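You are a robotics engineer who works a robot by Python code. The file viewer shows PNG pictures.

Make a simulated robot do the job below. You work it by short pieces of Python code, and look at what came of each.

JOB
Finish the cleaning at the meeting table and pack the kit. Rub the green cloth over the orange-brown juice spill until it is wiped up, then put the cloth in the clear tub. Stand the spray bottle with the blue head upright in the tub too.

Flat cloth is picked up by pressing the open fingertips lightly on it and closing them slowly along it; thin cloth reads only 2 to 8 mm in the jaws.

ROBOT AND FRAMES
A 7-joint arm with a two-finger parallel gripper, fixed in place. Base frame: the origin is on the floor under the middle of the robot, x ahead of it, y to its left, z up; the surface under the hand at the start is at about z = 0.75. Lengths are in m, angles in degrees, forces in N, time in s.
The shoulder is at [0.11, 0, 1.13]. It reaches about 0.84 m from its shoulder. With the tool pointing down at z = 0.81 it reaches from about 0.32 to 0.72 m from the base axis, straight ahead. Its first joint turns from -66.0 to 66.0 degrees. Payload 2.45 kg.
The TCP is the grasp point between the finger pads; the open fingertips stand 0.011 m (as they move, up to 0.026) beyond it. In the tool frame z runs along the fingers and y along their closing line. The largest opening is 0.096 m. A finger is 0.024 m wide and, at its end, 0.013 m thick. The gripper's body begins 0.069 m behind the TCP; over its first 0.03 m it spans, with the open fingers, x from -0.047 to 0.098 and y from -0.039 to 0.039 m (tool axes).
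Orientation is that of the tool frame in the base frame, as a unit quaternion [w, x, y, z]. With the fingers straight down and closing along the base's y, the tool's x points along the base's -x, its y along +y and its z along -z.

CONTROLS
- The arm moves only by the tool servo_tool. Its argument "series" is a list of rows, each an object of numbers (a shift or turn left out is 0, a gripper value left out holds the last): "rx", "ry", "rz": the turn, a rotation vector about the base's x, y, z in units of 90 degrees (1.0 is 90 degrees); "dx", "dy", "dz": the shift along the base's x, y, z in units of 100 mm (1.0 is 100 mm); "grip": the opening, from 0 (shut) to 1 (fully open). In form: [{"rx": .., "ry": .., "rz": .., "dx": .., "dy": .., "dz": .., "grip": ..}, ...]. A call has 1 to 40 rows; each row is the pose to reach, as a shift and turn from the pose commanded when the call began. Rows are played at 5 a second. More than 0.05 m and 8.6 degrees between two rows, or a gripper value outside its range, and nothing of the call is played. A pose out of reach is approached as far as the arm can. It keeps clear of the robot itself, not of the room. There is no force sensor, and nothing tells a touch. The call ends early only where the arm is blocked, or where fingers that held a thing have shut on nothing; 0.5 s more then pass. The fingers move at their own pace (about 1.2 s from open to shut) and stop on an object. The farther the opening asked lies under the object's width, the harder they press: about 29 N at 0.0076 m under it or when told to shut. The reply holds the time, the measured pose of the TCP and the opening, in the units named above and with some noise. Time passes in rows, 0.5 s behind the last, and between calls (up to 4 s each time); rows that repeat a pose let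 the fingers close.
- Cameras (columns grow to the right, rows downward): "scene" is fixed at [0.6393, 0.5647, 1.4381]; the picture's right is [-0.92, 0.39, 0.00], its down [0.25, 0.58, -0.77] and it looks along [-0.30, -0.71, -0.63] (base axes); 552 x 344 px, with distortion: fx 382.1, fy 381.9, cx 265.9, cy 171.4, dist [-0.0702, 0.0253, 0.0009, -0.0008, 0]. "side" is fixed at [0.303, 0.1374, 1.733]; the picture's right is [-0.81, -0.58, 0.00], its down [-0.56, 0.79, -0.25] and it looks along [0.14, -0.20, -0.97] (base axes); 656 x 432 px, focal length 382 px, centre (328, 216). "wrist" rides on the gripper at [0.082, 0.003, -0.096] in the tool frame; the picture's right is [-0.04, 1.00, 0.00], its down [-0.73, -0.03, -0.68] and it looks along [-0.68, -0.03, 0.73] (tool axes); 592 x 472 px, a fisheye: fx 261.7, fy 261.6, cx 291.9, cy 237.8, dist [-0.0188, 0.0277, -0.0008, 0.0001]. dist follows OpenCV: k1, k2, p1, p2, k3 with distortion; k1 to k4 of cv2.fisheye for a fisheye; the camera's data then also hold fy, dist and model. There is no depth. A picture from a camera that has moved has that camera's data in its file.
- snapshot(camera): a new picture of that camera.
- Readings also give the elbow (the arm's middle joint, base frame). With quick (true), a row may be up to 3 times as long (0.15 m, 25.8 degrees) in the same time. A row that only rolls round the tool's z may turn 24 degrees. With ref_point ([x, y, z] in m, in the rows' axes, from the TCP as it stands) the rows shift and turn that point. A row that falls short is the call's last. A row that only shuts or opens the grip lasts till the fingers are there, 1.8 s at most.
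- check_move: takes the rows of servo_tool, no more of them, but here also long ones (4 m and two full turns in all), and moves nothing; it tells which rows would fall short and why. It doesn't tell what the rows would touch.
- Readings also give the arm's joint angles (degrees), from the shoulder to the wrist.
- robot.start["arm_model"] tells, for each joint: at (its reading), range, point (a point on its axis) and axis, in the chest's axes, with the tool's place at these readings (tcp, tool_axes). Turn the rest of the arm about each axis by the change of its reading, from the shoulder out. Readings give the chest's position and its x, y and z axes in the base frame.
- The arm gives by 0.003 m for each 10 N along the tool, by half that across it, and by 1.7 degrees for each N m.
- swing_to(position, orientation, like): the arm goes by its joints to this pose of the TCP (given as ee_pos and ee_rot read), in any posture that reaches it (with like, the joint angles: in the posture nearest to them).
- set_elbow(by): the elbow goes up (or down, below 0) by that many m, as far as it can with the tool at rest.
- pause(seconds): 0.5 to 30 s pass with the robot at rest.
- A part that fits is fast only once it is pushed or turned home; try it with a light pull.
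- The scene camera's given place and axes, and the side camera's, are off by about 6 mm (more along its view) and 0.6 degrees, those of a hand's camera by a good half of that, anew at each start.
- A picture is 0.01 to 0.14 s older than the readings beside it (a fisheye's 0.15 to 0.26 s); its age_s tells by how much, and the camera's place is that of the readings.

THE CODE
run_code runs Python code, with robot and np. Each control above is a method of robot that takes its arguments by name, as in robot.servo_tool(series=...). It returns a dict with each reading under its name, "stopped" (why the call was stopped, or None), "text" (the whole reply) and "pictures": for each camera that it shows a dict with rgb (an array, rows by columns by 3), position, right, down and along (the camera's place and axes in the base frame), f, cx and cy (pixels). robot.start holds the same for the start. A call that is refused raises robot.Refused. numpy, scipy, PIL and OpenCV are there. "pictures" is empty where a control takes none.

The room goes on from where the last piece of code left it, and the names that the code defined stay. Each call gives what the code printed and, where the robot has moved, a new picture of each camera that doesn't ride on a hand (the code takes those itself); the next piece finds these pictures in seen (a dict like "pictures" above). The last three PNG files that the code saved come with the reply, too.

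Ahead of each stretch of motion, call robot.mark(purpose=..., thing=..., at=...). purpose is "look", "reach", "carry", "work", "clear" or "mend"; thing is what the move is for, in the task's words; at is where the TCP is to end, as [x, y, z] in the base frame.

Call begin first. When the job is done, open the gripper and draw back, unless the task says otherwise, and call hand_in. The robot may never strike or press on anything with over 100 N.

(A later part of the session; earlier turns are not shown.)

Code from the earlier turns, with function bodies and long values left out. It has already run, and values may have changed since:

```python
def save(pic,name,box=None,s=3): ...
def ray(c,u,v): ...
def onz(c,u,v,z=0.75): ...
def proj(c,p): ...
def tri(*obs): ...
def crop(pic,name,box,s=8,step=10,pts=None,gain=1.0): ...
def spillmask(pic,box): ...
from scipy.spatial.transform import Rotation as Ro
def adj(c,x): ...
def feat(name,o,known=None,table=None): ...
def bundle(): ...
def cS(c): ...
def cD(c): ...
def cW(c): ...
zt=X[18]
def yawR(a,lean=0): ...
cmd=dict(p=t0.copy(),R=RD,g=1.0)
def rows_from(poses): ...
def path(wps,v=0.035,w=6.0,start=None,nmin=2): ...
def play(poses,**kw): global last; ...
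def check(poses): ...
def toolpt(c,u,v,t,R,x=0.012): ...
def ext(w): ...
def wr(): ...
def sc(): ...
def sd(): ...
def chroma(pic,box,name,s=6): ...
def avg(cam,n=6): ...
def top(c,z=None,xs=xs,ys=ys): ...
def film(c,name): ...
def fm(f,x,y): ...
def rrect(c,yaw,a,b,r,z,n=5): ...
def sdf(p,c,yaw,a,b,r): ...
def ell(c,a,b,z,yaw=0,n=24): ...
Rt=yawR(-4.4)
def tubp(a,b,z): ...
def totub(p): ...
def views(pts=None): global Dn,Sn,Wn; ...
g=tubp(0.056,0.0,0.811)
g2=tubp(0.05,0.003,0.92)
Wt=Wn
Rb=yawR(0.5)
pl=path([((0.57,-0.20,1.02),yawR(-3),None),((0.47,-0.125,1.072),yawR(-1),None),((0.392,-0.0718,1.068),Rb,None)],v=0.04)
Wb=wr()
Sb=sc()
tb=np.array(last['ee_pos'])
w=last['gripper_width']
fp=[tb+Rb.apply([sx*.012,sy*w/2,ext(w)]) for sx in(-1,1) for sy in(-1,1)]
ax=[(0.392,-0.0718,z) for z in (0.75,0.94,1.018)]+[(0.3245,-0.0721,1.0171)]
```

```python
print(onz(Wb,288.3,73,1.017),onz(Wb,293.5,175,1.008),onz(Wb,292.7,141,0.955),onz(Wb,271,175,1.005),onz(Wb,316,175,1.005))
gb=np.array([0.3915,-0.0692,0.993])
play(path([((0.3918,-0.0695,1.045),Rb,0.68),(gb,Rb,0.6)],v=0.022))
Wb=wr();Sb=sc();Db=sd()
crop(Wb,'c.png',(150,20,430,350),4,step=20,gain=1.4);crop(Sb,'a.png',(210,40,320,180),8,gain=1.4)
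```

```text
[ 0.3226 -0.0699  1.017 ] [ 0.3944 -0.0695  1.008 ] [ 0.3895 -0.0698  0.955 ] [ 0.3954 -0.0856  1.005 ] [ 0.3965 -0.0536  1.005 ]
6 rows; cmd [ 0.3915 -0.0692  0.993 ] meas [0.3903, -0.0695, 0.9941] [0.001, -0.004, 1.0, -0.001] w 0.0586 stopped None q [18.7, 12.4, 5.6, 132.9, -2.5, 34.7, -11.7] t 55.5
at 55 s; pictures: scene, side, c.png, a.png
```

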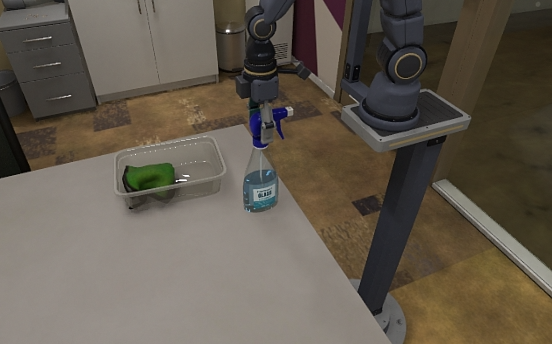

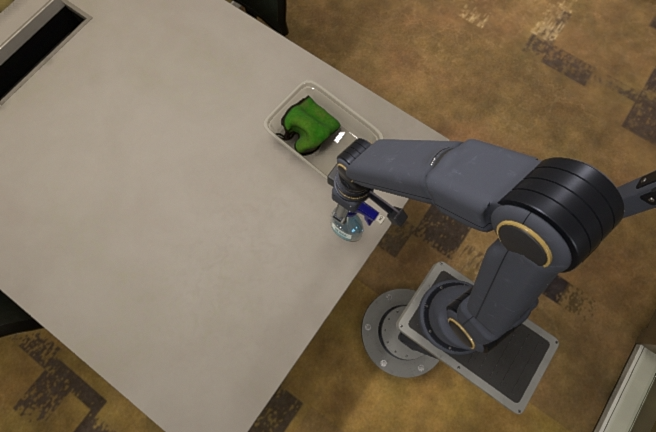

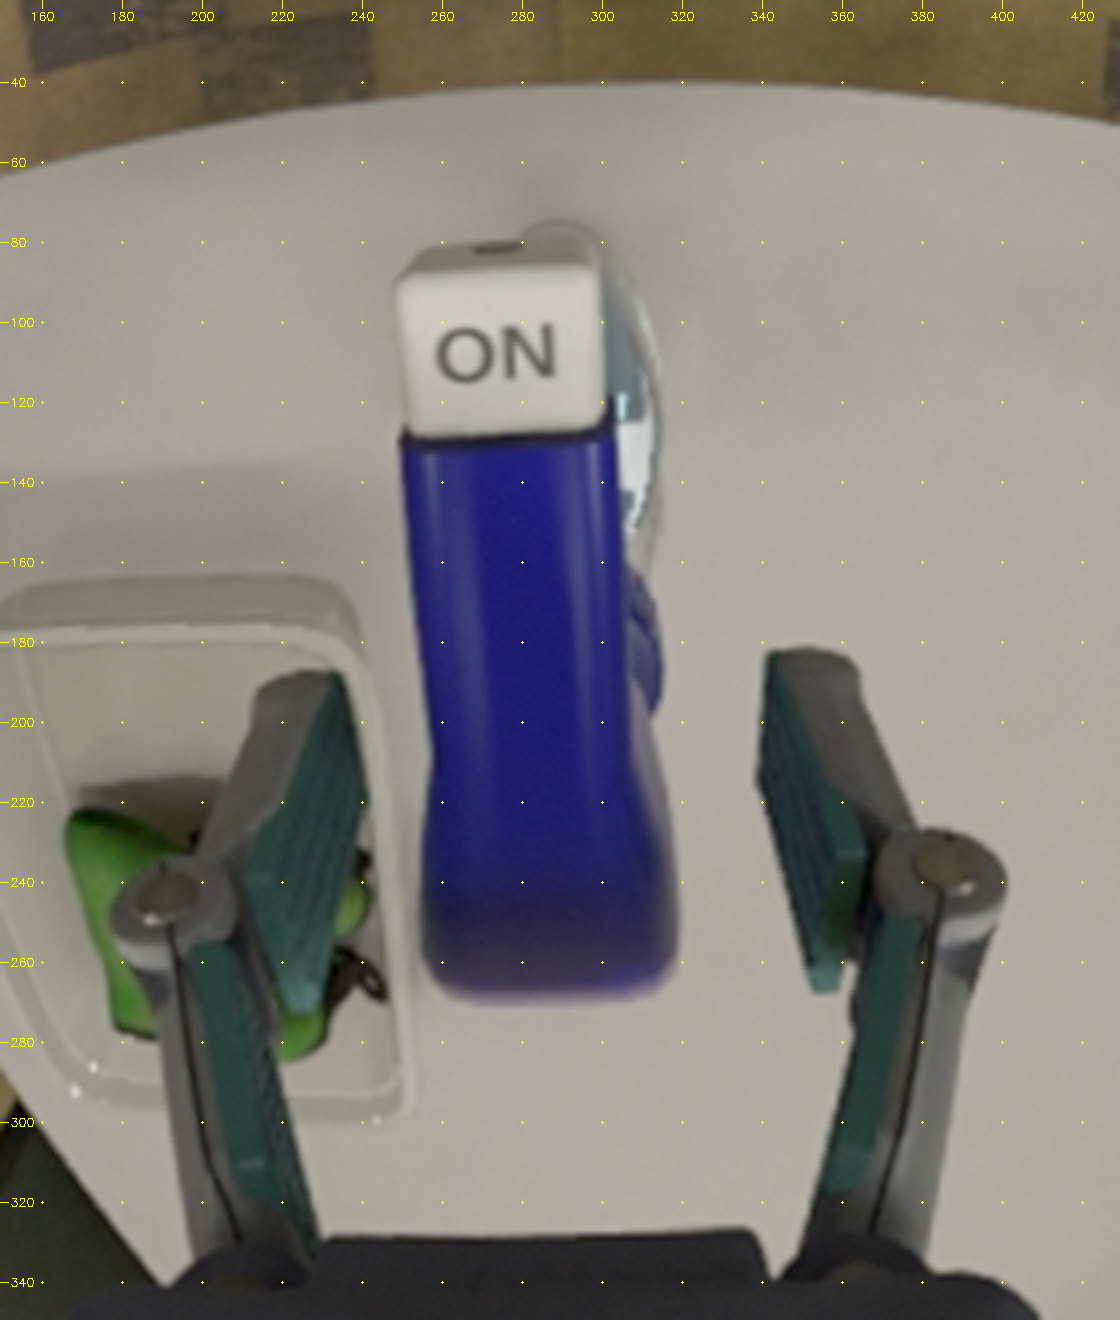

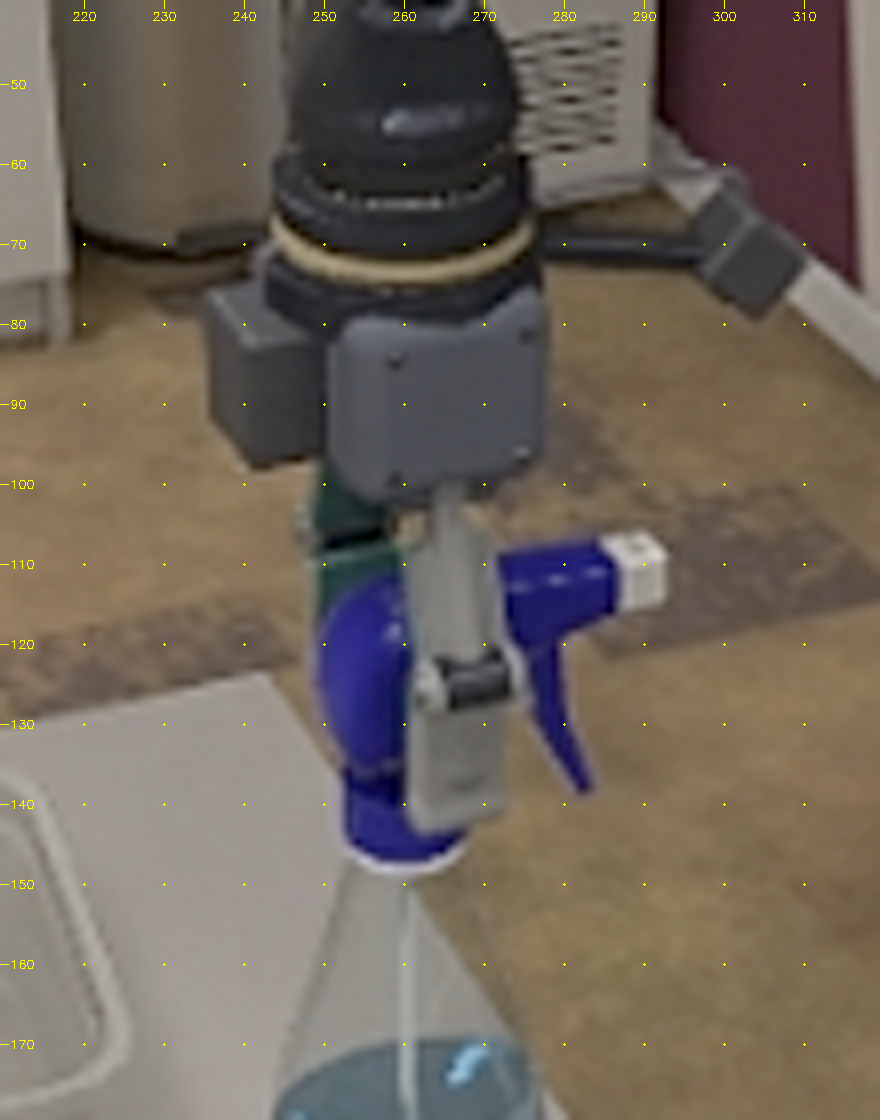

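```python
gb=np.array([0.3935,-0.0697,0.993])
play([(gb,Rb,0.5),(gb,Rb,0.4),(gb,Rb,0.0)])
Wg=wr();tg=np.array(last['ee_pos']);wg=last['gripper_width'];crop(Wg,'b.png',(150,20,430,350),3,step=20,gain=1.4)
if 0.02<wg<0.04:
    robot.mark(purpose='carry',thing='spray bottle with the blue head',at=[float(v) for v in tubp(-0.062,0,0.996)])
    play(path([(gb+[0.001,-0.001,0.06],Rb,0)],v=0.02))
    Wl=wr();Sl=sc()
    crop(Wl,'c.png',(150,20,430,350),3,step=20,gain=1.4);crop(Sl,'a.png',(200,40,320,220),6,gain=1.4)
```

```text
3 rows; cmd [ 0.3935 -0.0697  0.993 ] meas [0.392, -0.0702, 0.9937] [0.001, -0.004, 1.0, -0.001] w 0.0327 stopped None q [18.8, 12.7, 5.6, 132.5, -2.5, 34.9, -11.8] t 57.3
6 rows; cmd [ 0.3945 -0.0707  1.053 ] meas [0.3935, -0.0706, 1.054] [0.001, -0.004, 1.0, -0.001] w 0.0004 stopped stopped in row 6: the held thing left the tool; the commanded pose is now the measured one q [19.1, 4.4, 5.7, 127.7, -0.9, 47.8, -13.3] t 59.0
clock: 59.0
ee_pos: [0.3935, -0.0706, 1.054]
ee_rot: [0.001, -0.004, 1.0, -0.001]
gripper_width: 0.0004
joint angles: [19.1, 4.4, 5.7, 127.7, -0.9, 47.8, -13.3]
elbow: [0.1575, -0.0124, 1.4487]
joints allow a turn about the tool's z of: [180.0, -160.0]
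chest position: [0.111, 0.0001, 1.1296]
chest axes: [[1.0, 0.0, 0.0], [0.0, 1.0, 0.0], [0.0, 0.0, 1.0]]
stopped in row 6: the held thing left the tool; the commanded pose is now the measured one
at 59 s; pictures: scene, side, b.png, c.png, a.png
```

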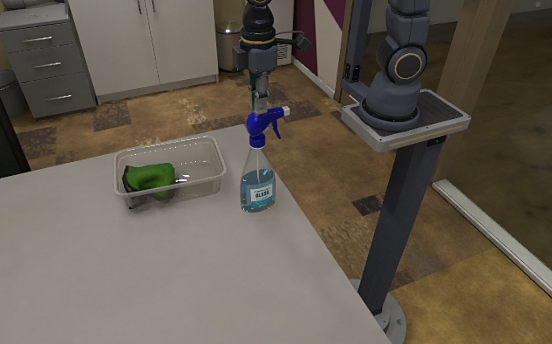

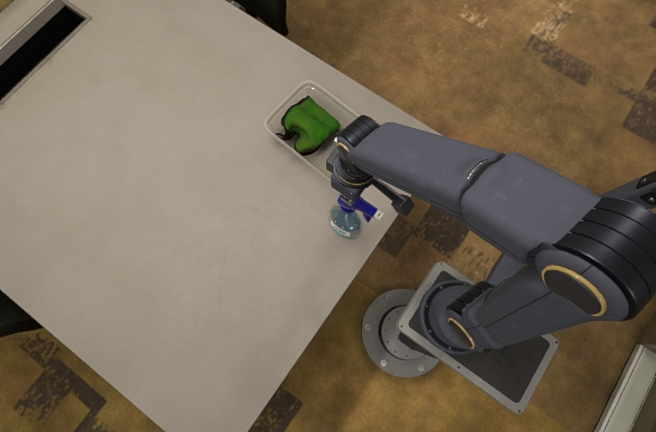

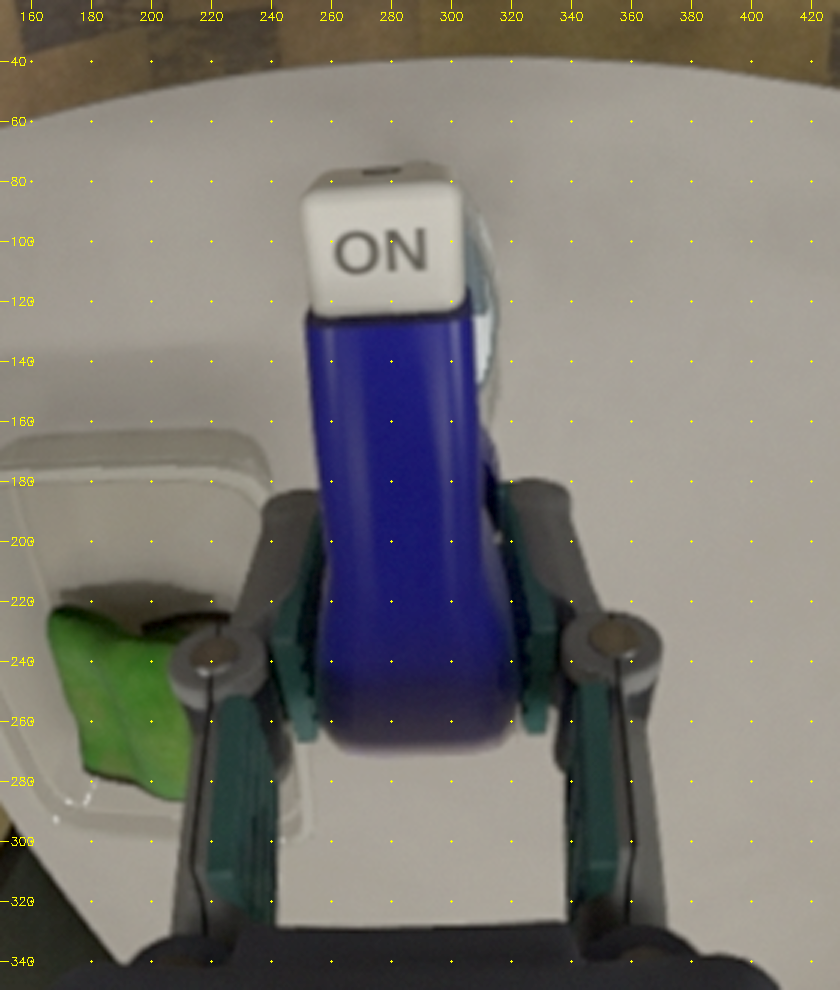

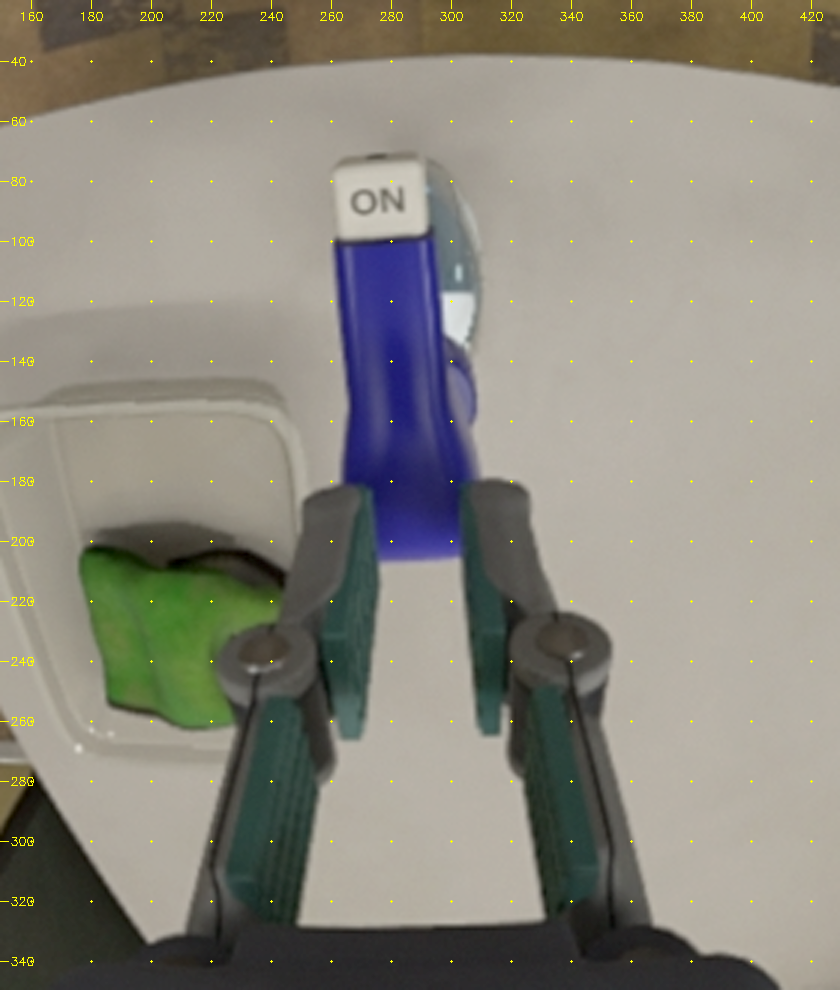

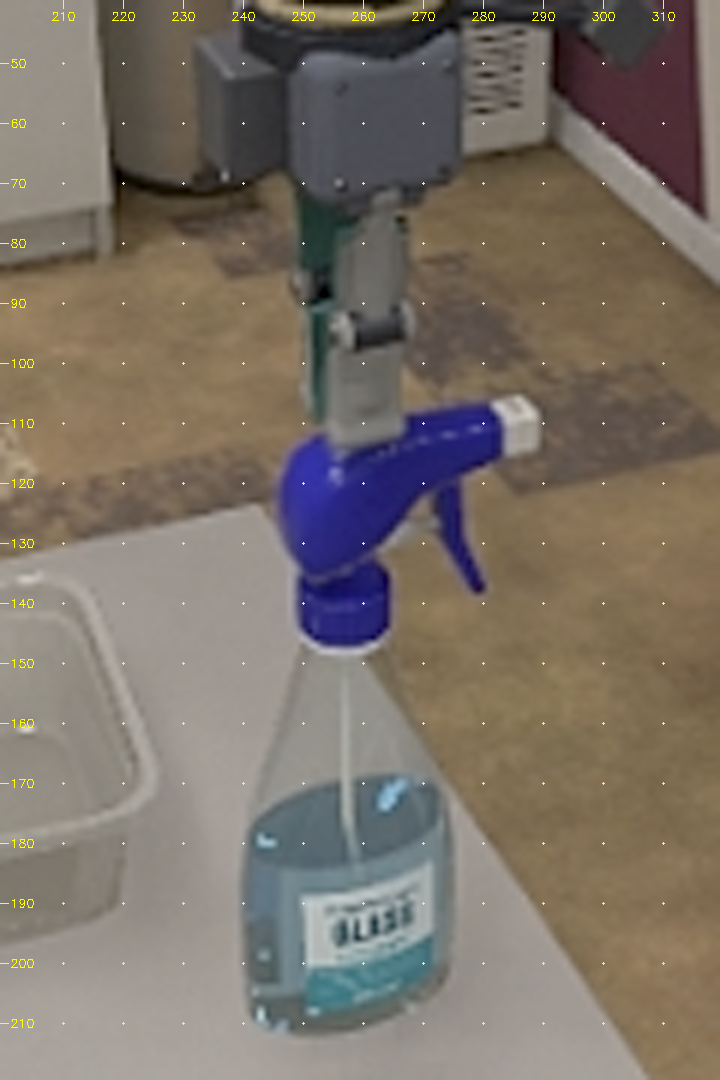

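```python
cmd['p']=np.array(last['ee_pos']);q=last['ee_rot'];cmd['R']=Ro.from_quat([q[1],q[2],q[3],q[0]]);cmd['g']=0.
print(Wl['age_s'],Sl['age_s'],Wg['age_s'])
Wm=avg('wrist',4);Sm=avg('scene');Dm=avg('side',4)
crop(Wm,'c.png',(150,20,430,350),3,step=20,gain=1.4)
crop(Sm,'a.png',(230,85,300,165),14,gain=1.8);crop(Sm,'b.png',(200,40,320,220),6,gain=1.4)
```

```text
0.184 0.099 0.213
at 59 s; pictures: c.png, a.png, b.png
```

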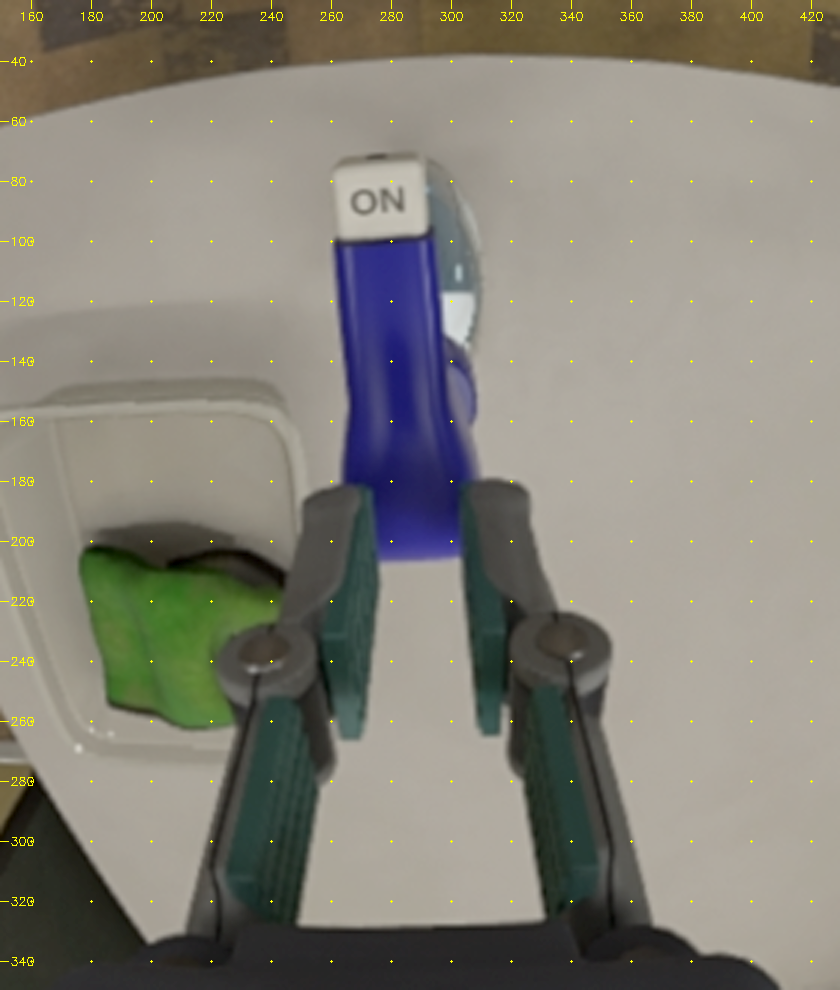

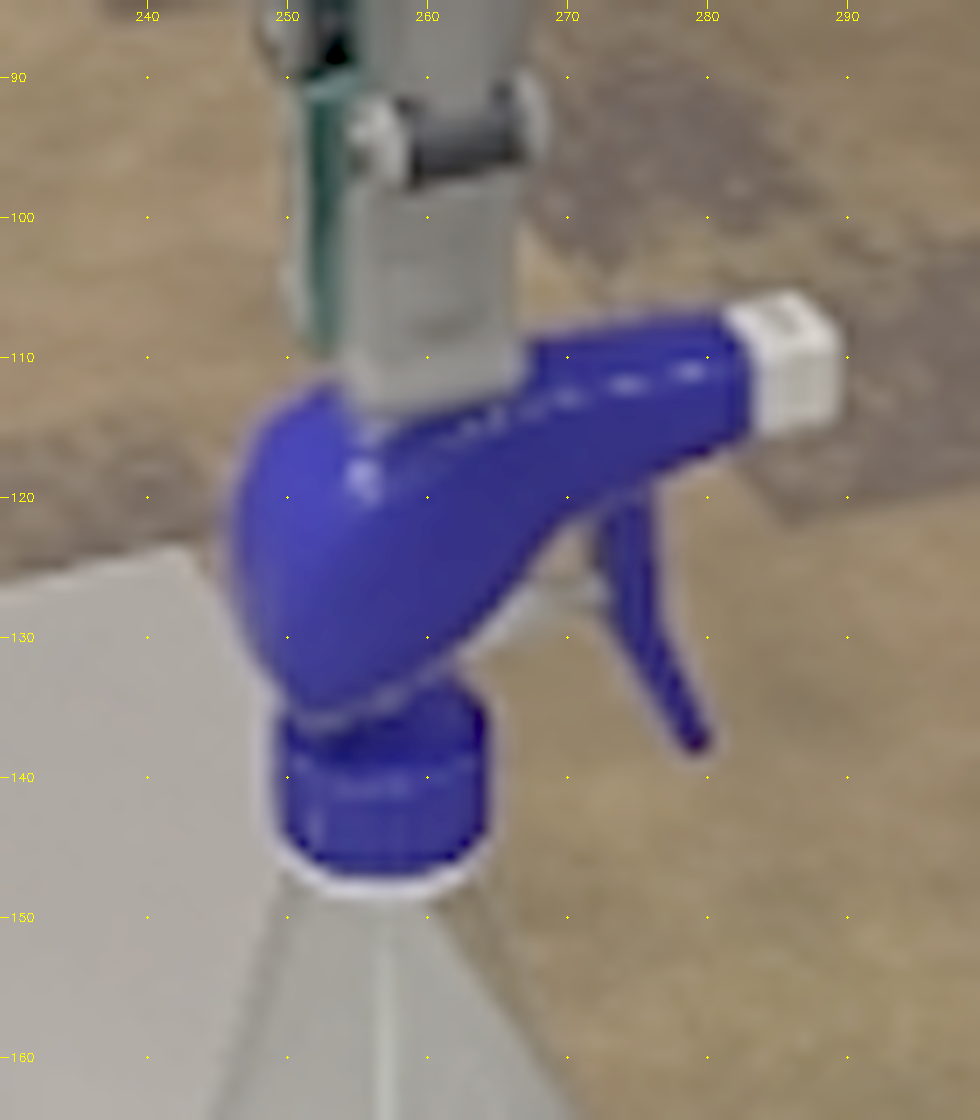

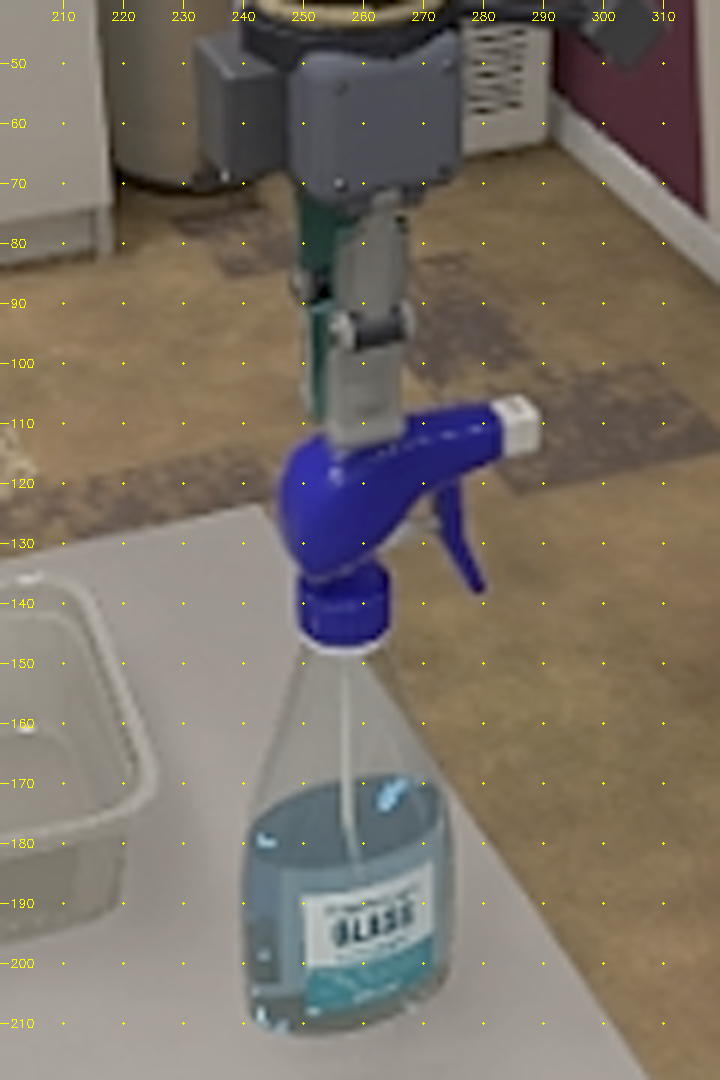

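```python
n0=onz(Wm,275.7,86.7,1.017);h0=onz(Wm,286.5,188,1.008);print(n0,h0,np.degrees(np.arctan2(*(h0-n0)[1::-1])))
print(tri((Sm,285.4,107.6),(Wm,275.7,86.7)))
# collar: 0.067 behind the nozzle mark
yb=np.degrees(np.arctan2(*(h0-n0)[1::-1]));cb=n0+0.067*np.array([np.cos(np.radians(yb)),np.sin(np.radians(yb)),0]);print(cb)
Rb=yawR(float(np.clip(yb,-2,5)))
gb=np.array([cb[0]+0.0015,cb[1]-0.0003,0.966])
robot.mark(purpose='mend',thing='spray bottle with the blue head',at=[float(v) for v in gb])
p0=cmd['p'].copy();R0=cmd['R'];up=np.array([gb[0],gb[1],1.045])
pl=[(p0,R0,0.62)]+path([(up,Rb,0.62),(gb,Rb,0.6)],v=0.022,start=(p0,R0,0.62))
check(pl)
play(pl)
Wb=wr();Sb=sc()
crop(Wb,'c.png',(150,20,430,350),4,step=20,gain=1.4);crop(Sb,'a.png',(210,50,320,190),8,gain=1.4)
```

```text
[ 0.3296 -0.0748  1.017 ] [ 0.3977 -0.0728  1.008 ] 1.6916327338201151
(array([ 0.3298, -0.075 ,  1.0176]), [0.0003, 0.0003])
[ 0.3966 -0.0729  1.017 ]
every row is in reach
8 rows; cmd [ 0.3981 -0.0732  0.966 ] meas [0.398, -0.0729, 0.966] [0.0, -0.013, 1.0, -0.002] w 0.0586 stopped None q [18.1, 18.1, 4.6, 132.5, -3.4, 29.5, -12.3] t 62.2
at 62 s; pictures: scene, side, c.png, a.png
```

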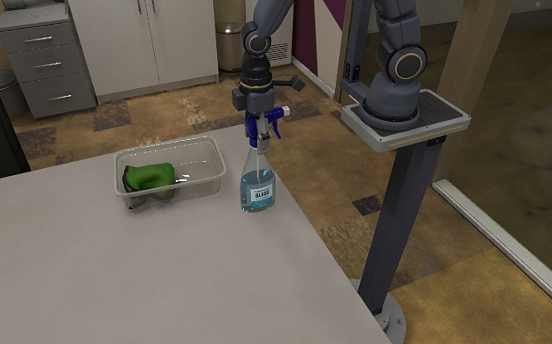

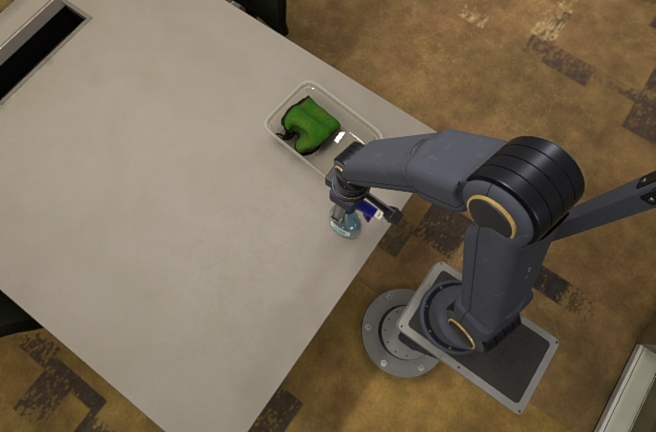

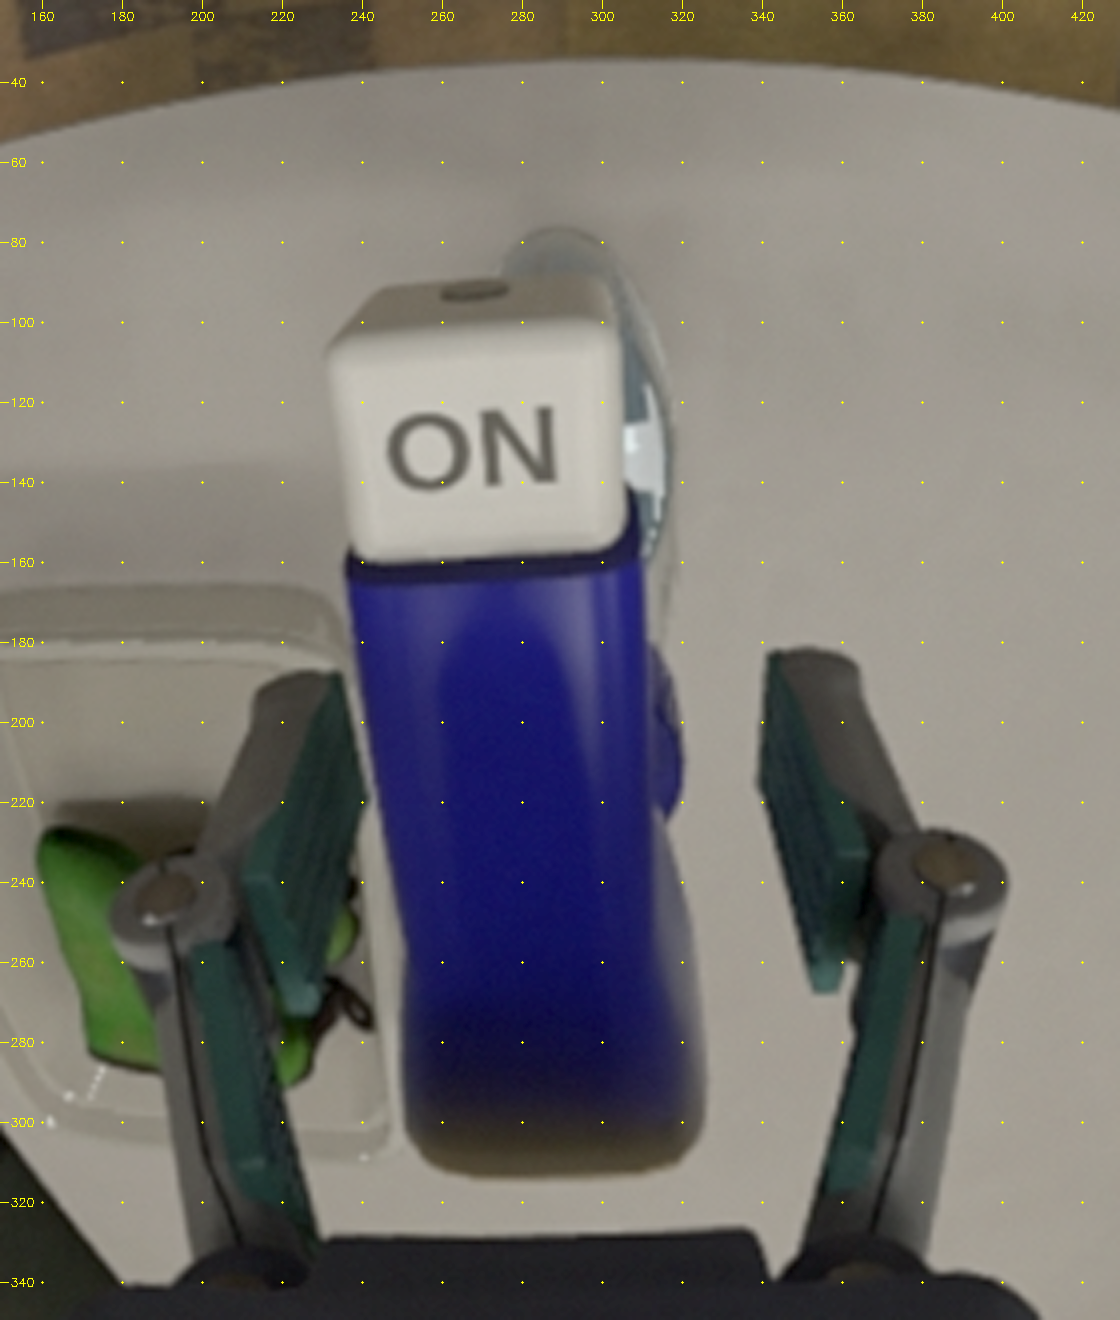

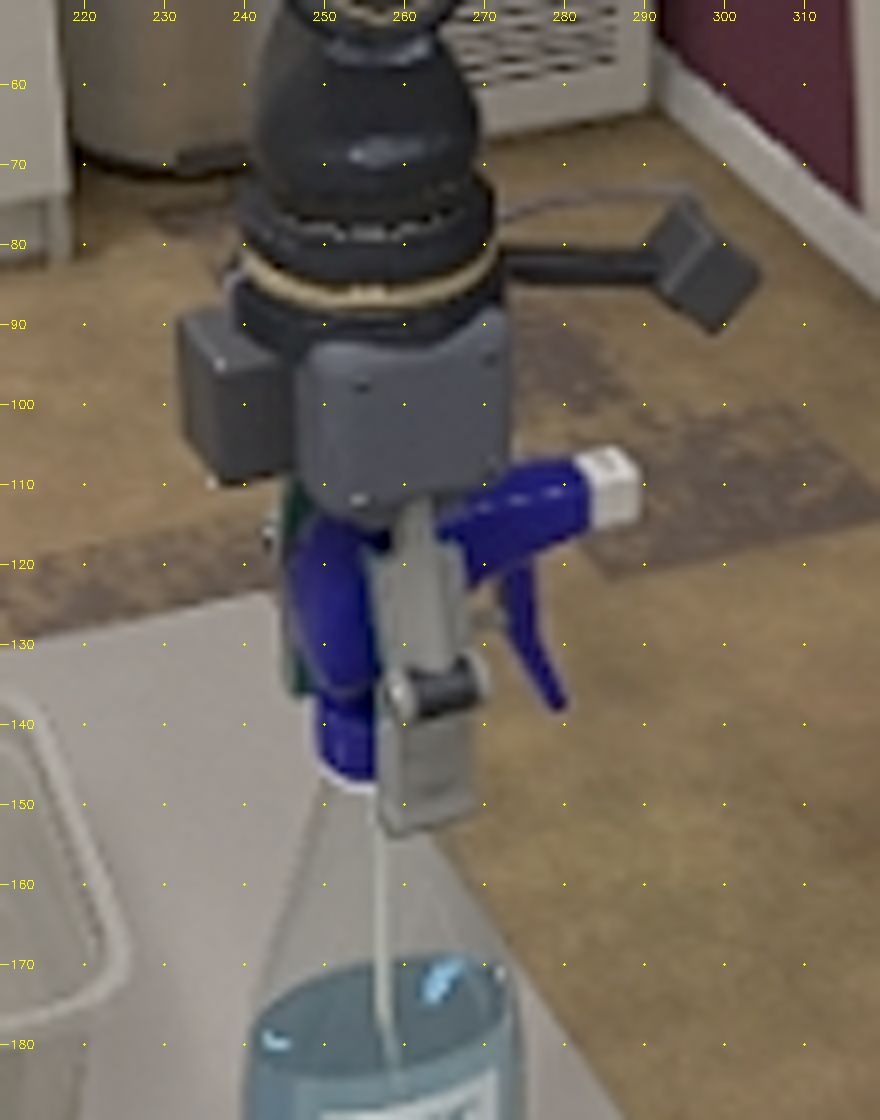

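```python
gb=np.array([0.3970,-0.0732,0.966])
play([(gb,Rb,0.5),(gb,Rb,0.42),(gb,Rb,0.0)])
Wg=wr();Sg=sc();tg=np.array(last['ee_pos']);wg=last['gripper_width'];crop(Wg,'b.png',(150,20,430,350),3,step=20,gain=1.4)
if 0.02<wg<0.04:
    robot.mark(purpose='carry',thing='spray bottle with the blue head',at=[float(v) for v in tubp(-0.062,0,0.968)])
    play([(gb+[0,0,d],Rb,0) for d in (0.001,0.003,0.006,0.009,0.012)])
    Wl=wr();Sl=sc()
    crop(Wl,'c.png',(150,20,430,350),3,step=20,gain=1.4)
    save(np.hstack([Sg['rgb'][60:225,215:310],Sl['rgb'][60:225,215:310]]),'a.png',s=6)
```

```text
3 rows; cmd [ 0.397  -0.0732  0.966 ] meas [0.3983, -0.0723, 0.9667] [0.0, -0.013, 1.0, -0.002] w 0.034 stopped None q [18.2, 17.9, 4.6, 132.7, -3.3, 29.5, -12.3] t 63.6
5 rows; cmd [ 0.397  -0.0732  0.978 ] meas [0.3964, -0.0723, 0.9778] [0.0, -0.013, 1.0, -0.002] w 0.034 stopped None q [18.3, 16.0, 4.8, 132.2, -2.9, 31.9, -12.7] t 64.9
at 65 s; pictures: scene, side, b.png, c.png, a.png
```

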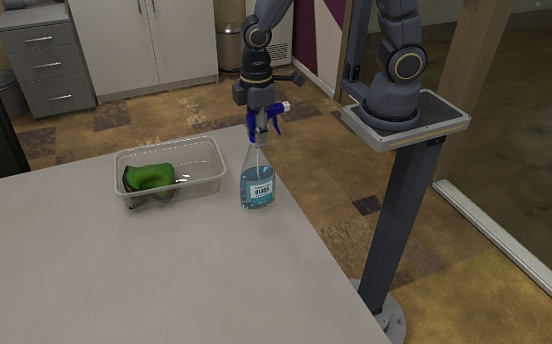

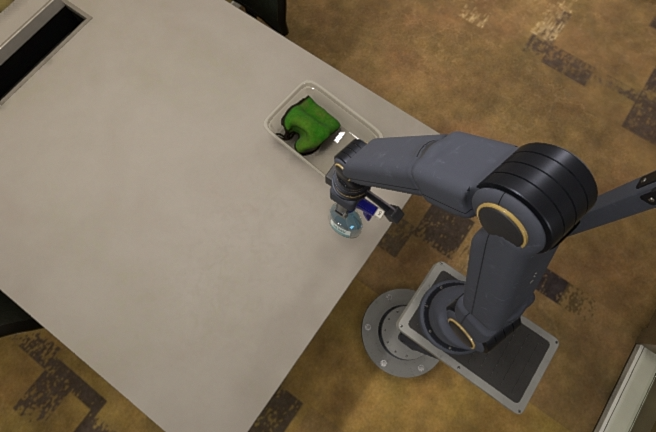

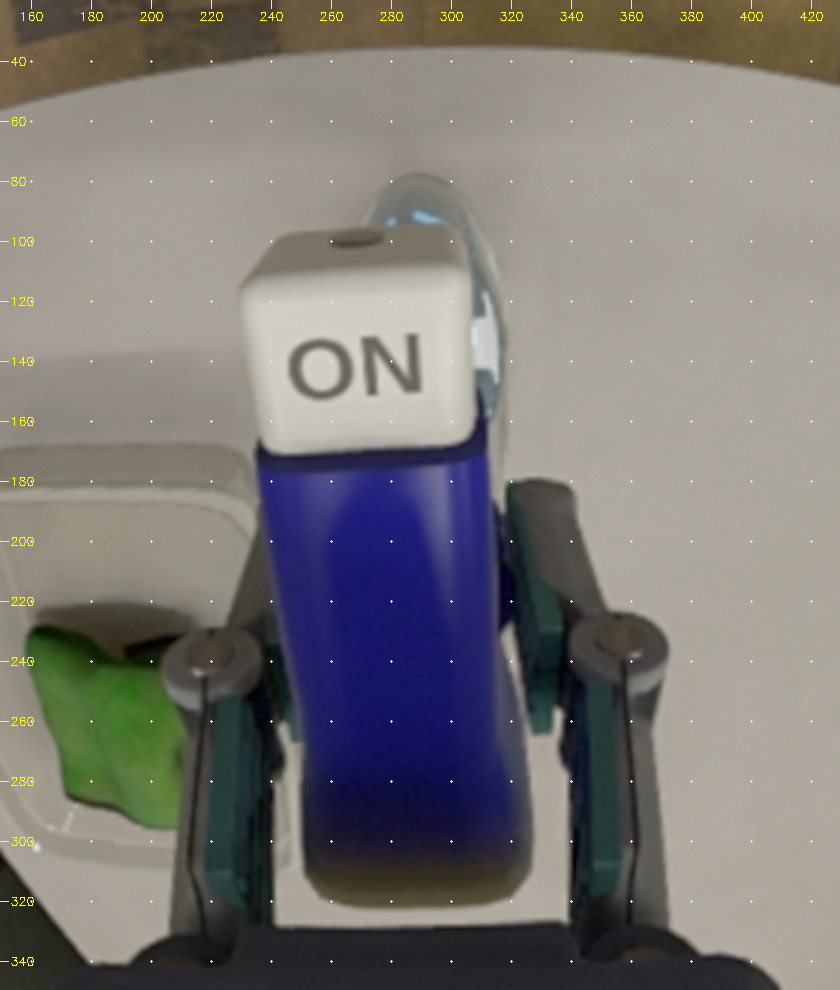

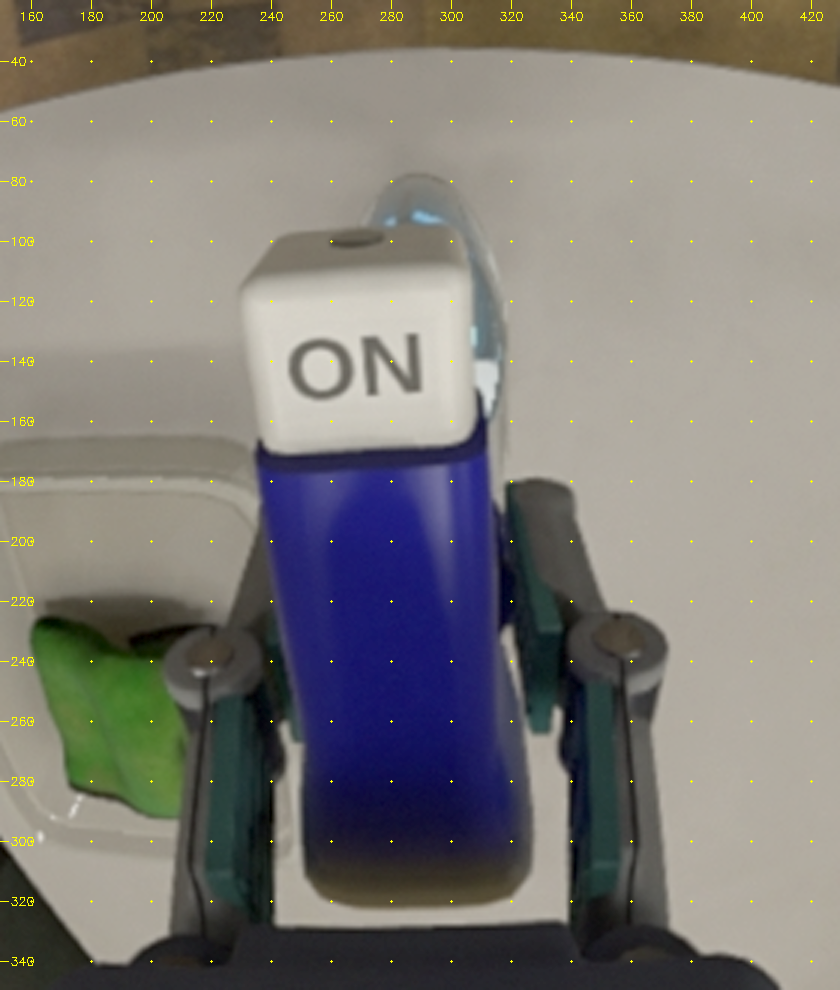

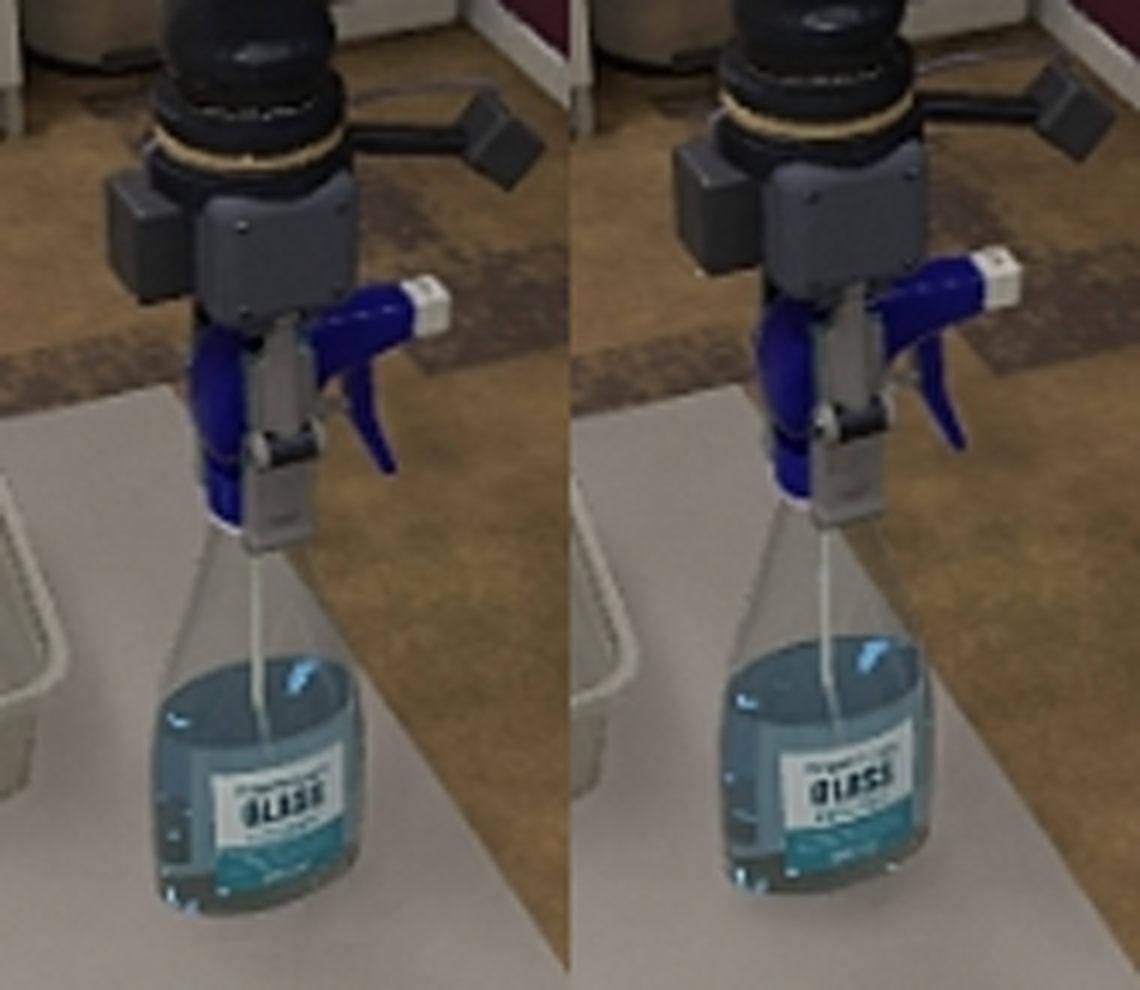

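```python
Rp=yawR(-92)
gp=tubp(-0.063,0.0,1.06);print(gp)
pl=path([((0.400,-0.077,1.03),yawR(-12),0),((0.425,-0.11,1.069),yawR(-35),0),((0.48,-0.183,1.072),yawR(-70),0),(gp,Rp,0)],v=0.022,w=6.0)
check(pl)
robot.mark(purpose='carry',thing='spray bottle with the blue head',at=[float(v) for v in tubp(-0.063,0,0.966)])
play(pl)
tb=np.array(last['ee_pos'])
views(pts=ell(tb[:2],.043,.026,zt+.003,-92))
```

```text
[ 0.518  -0.2315  1.06  ]
every row is in reach
18 rows; cmd [ 0.518  -0.2315  1.06  ] meas [0.5176, -0.2304, 1.0601] [0.0, 0.718, 0.696, 0.002] w 0.034 stopped None q [20.6, 32.2, -13.1, 86.0, 8.1, 62.7, 56.4] t 68.8
at 69 s; pictures: scene, side, c.png, a.png, b.png
```

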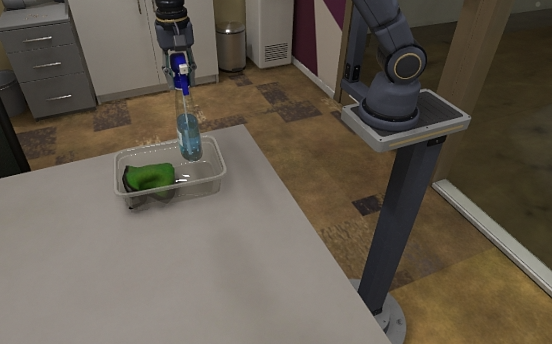

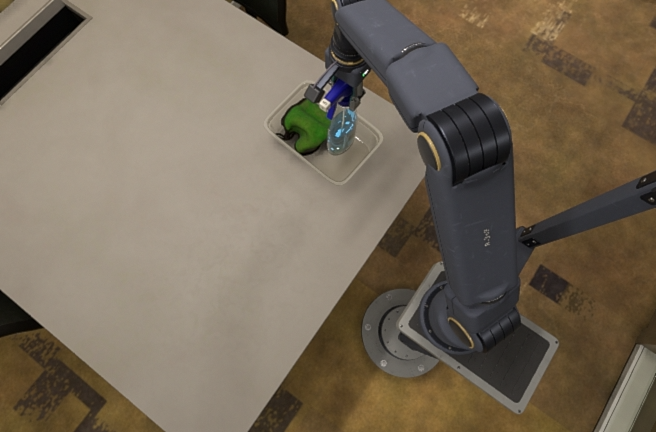

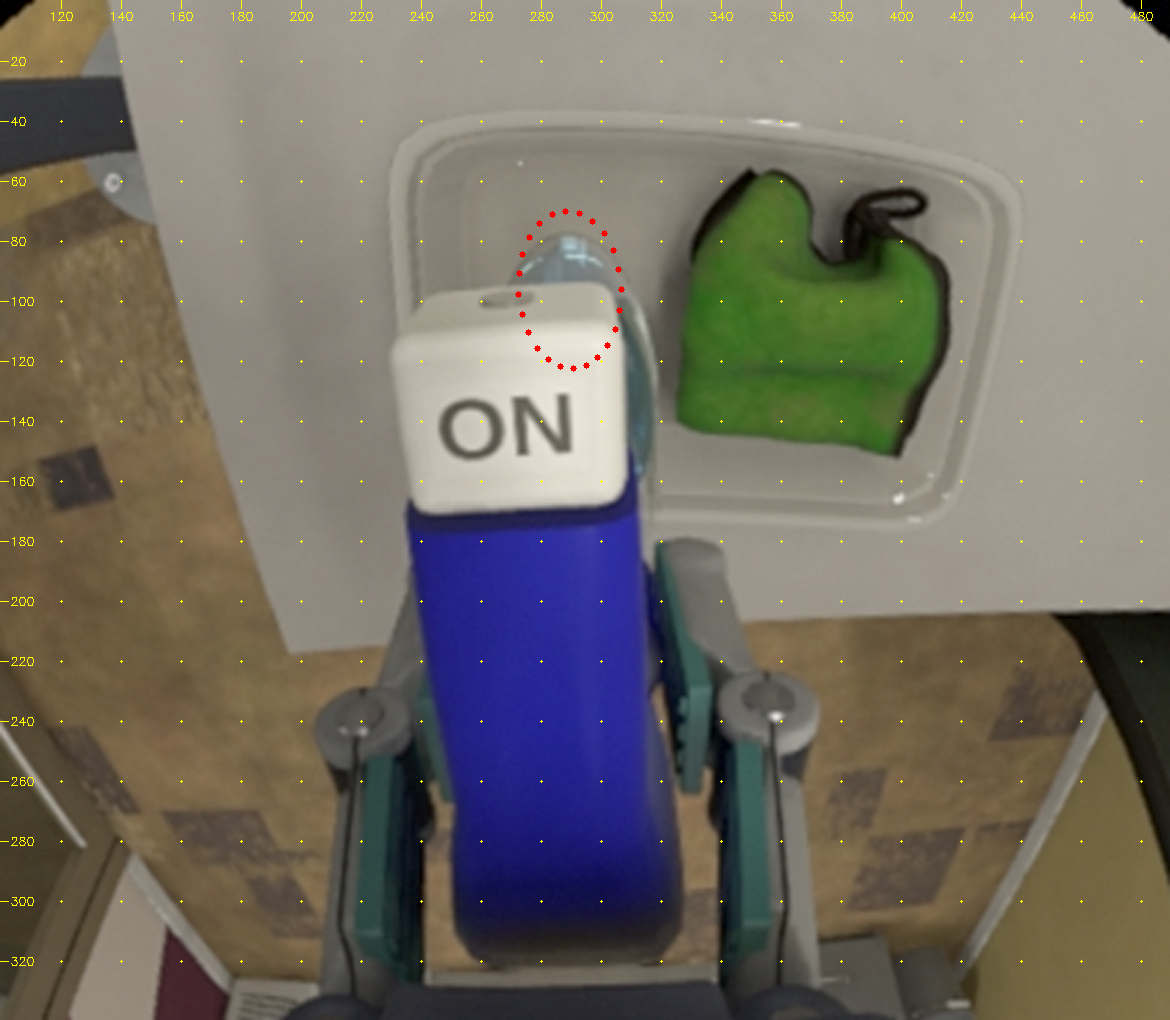

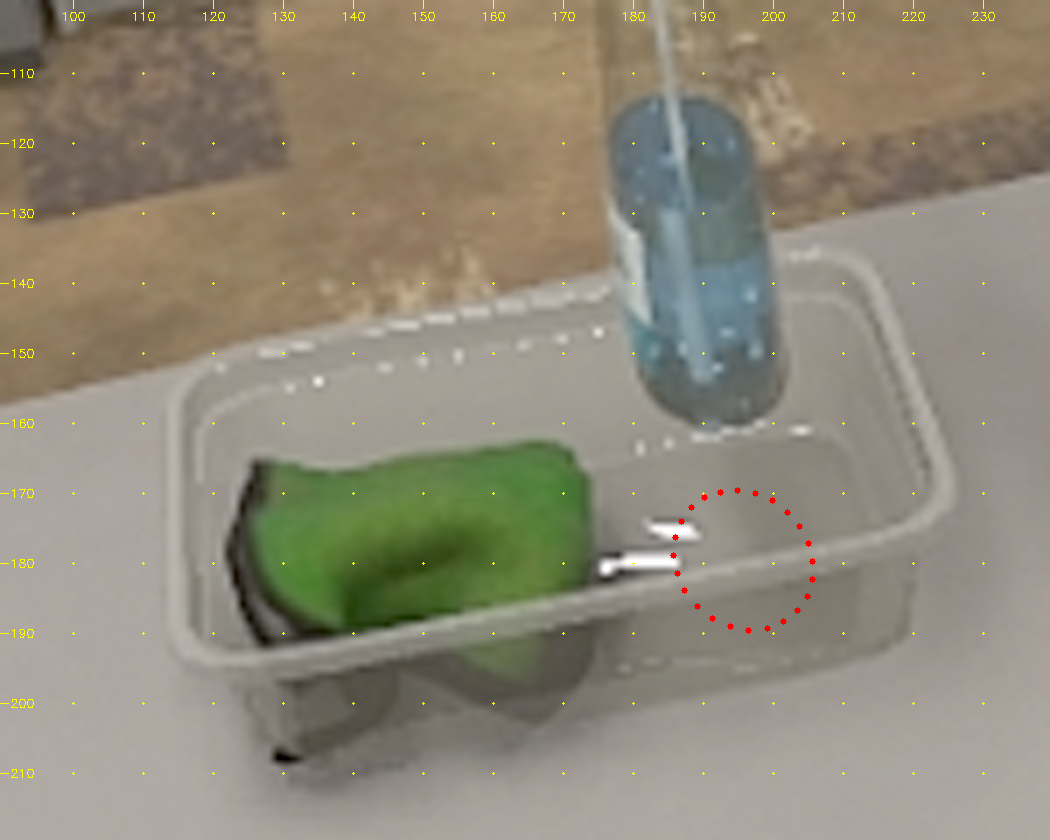

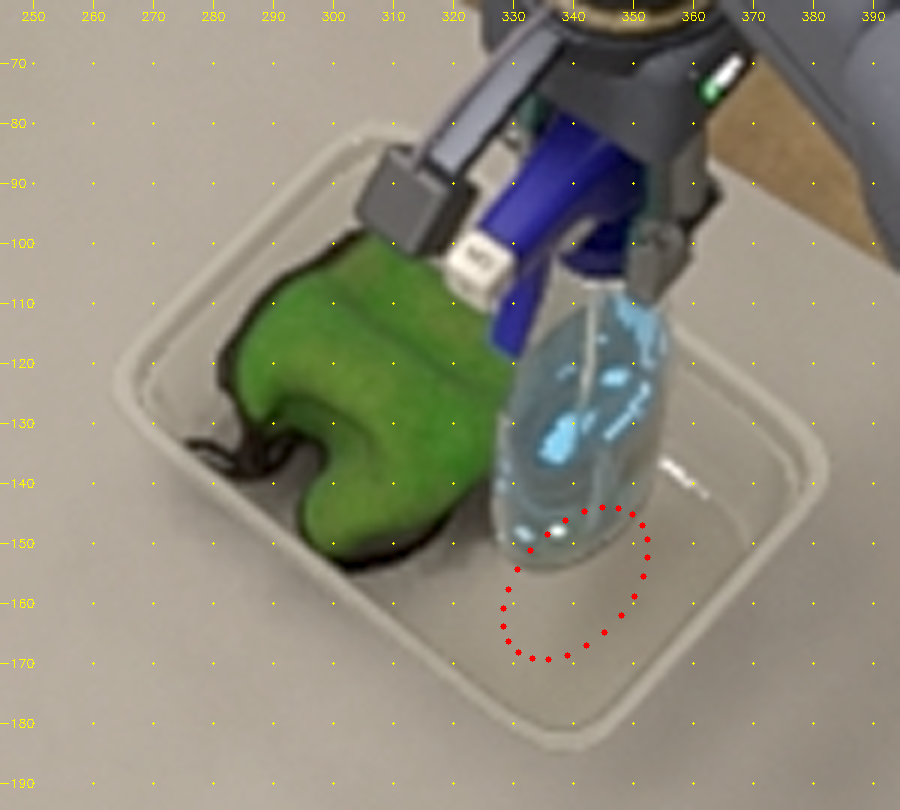

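```python
gp=tubp(-0.061,0.0,0.965)
play([((gp[0],gp[1],z),Rp,0) for z in (1.053,1.038,1.018,0.999,0.985,0.976,0.970,0.967,0.965)])
Wp=wr();Sp=sc()
crop(Wp,'c.png',(150,20,430,350),3,step=20,gain=1.4);crop(Sp,'a.png',(110,50,240,215),6,gain=1.4,pts=ell(gp[:2],.043,.026,zt+.003,-92))
```

```text
9 rows; cmd [ 0.52   -0.2317  0.965 ] meas [0.5198, -0.2307, 0.9707] [0.0, 0.718, 0.696, 0.001] w 0.034 stopped None q [21.2, 40.5, -12.0, 90.8, 10.2, 49.9, 54.8] t 70.8
at 71 s; pictures: scene, side, c.png, a.png
```

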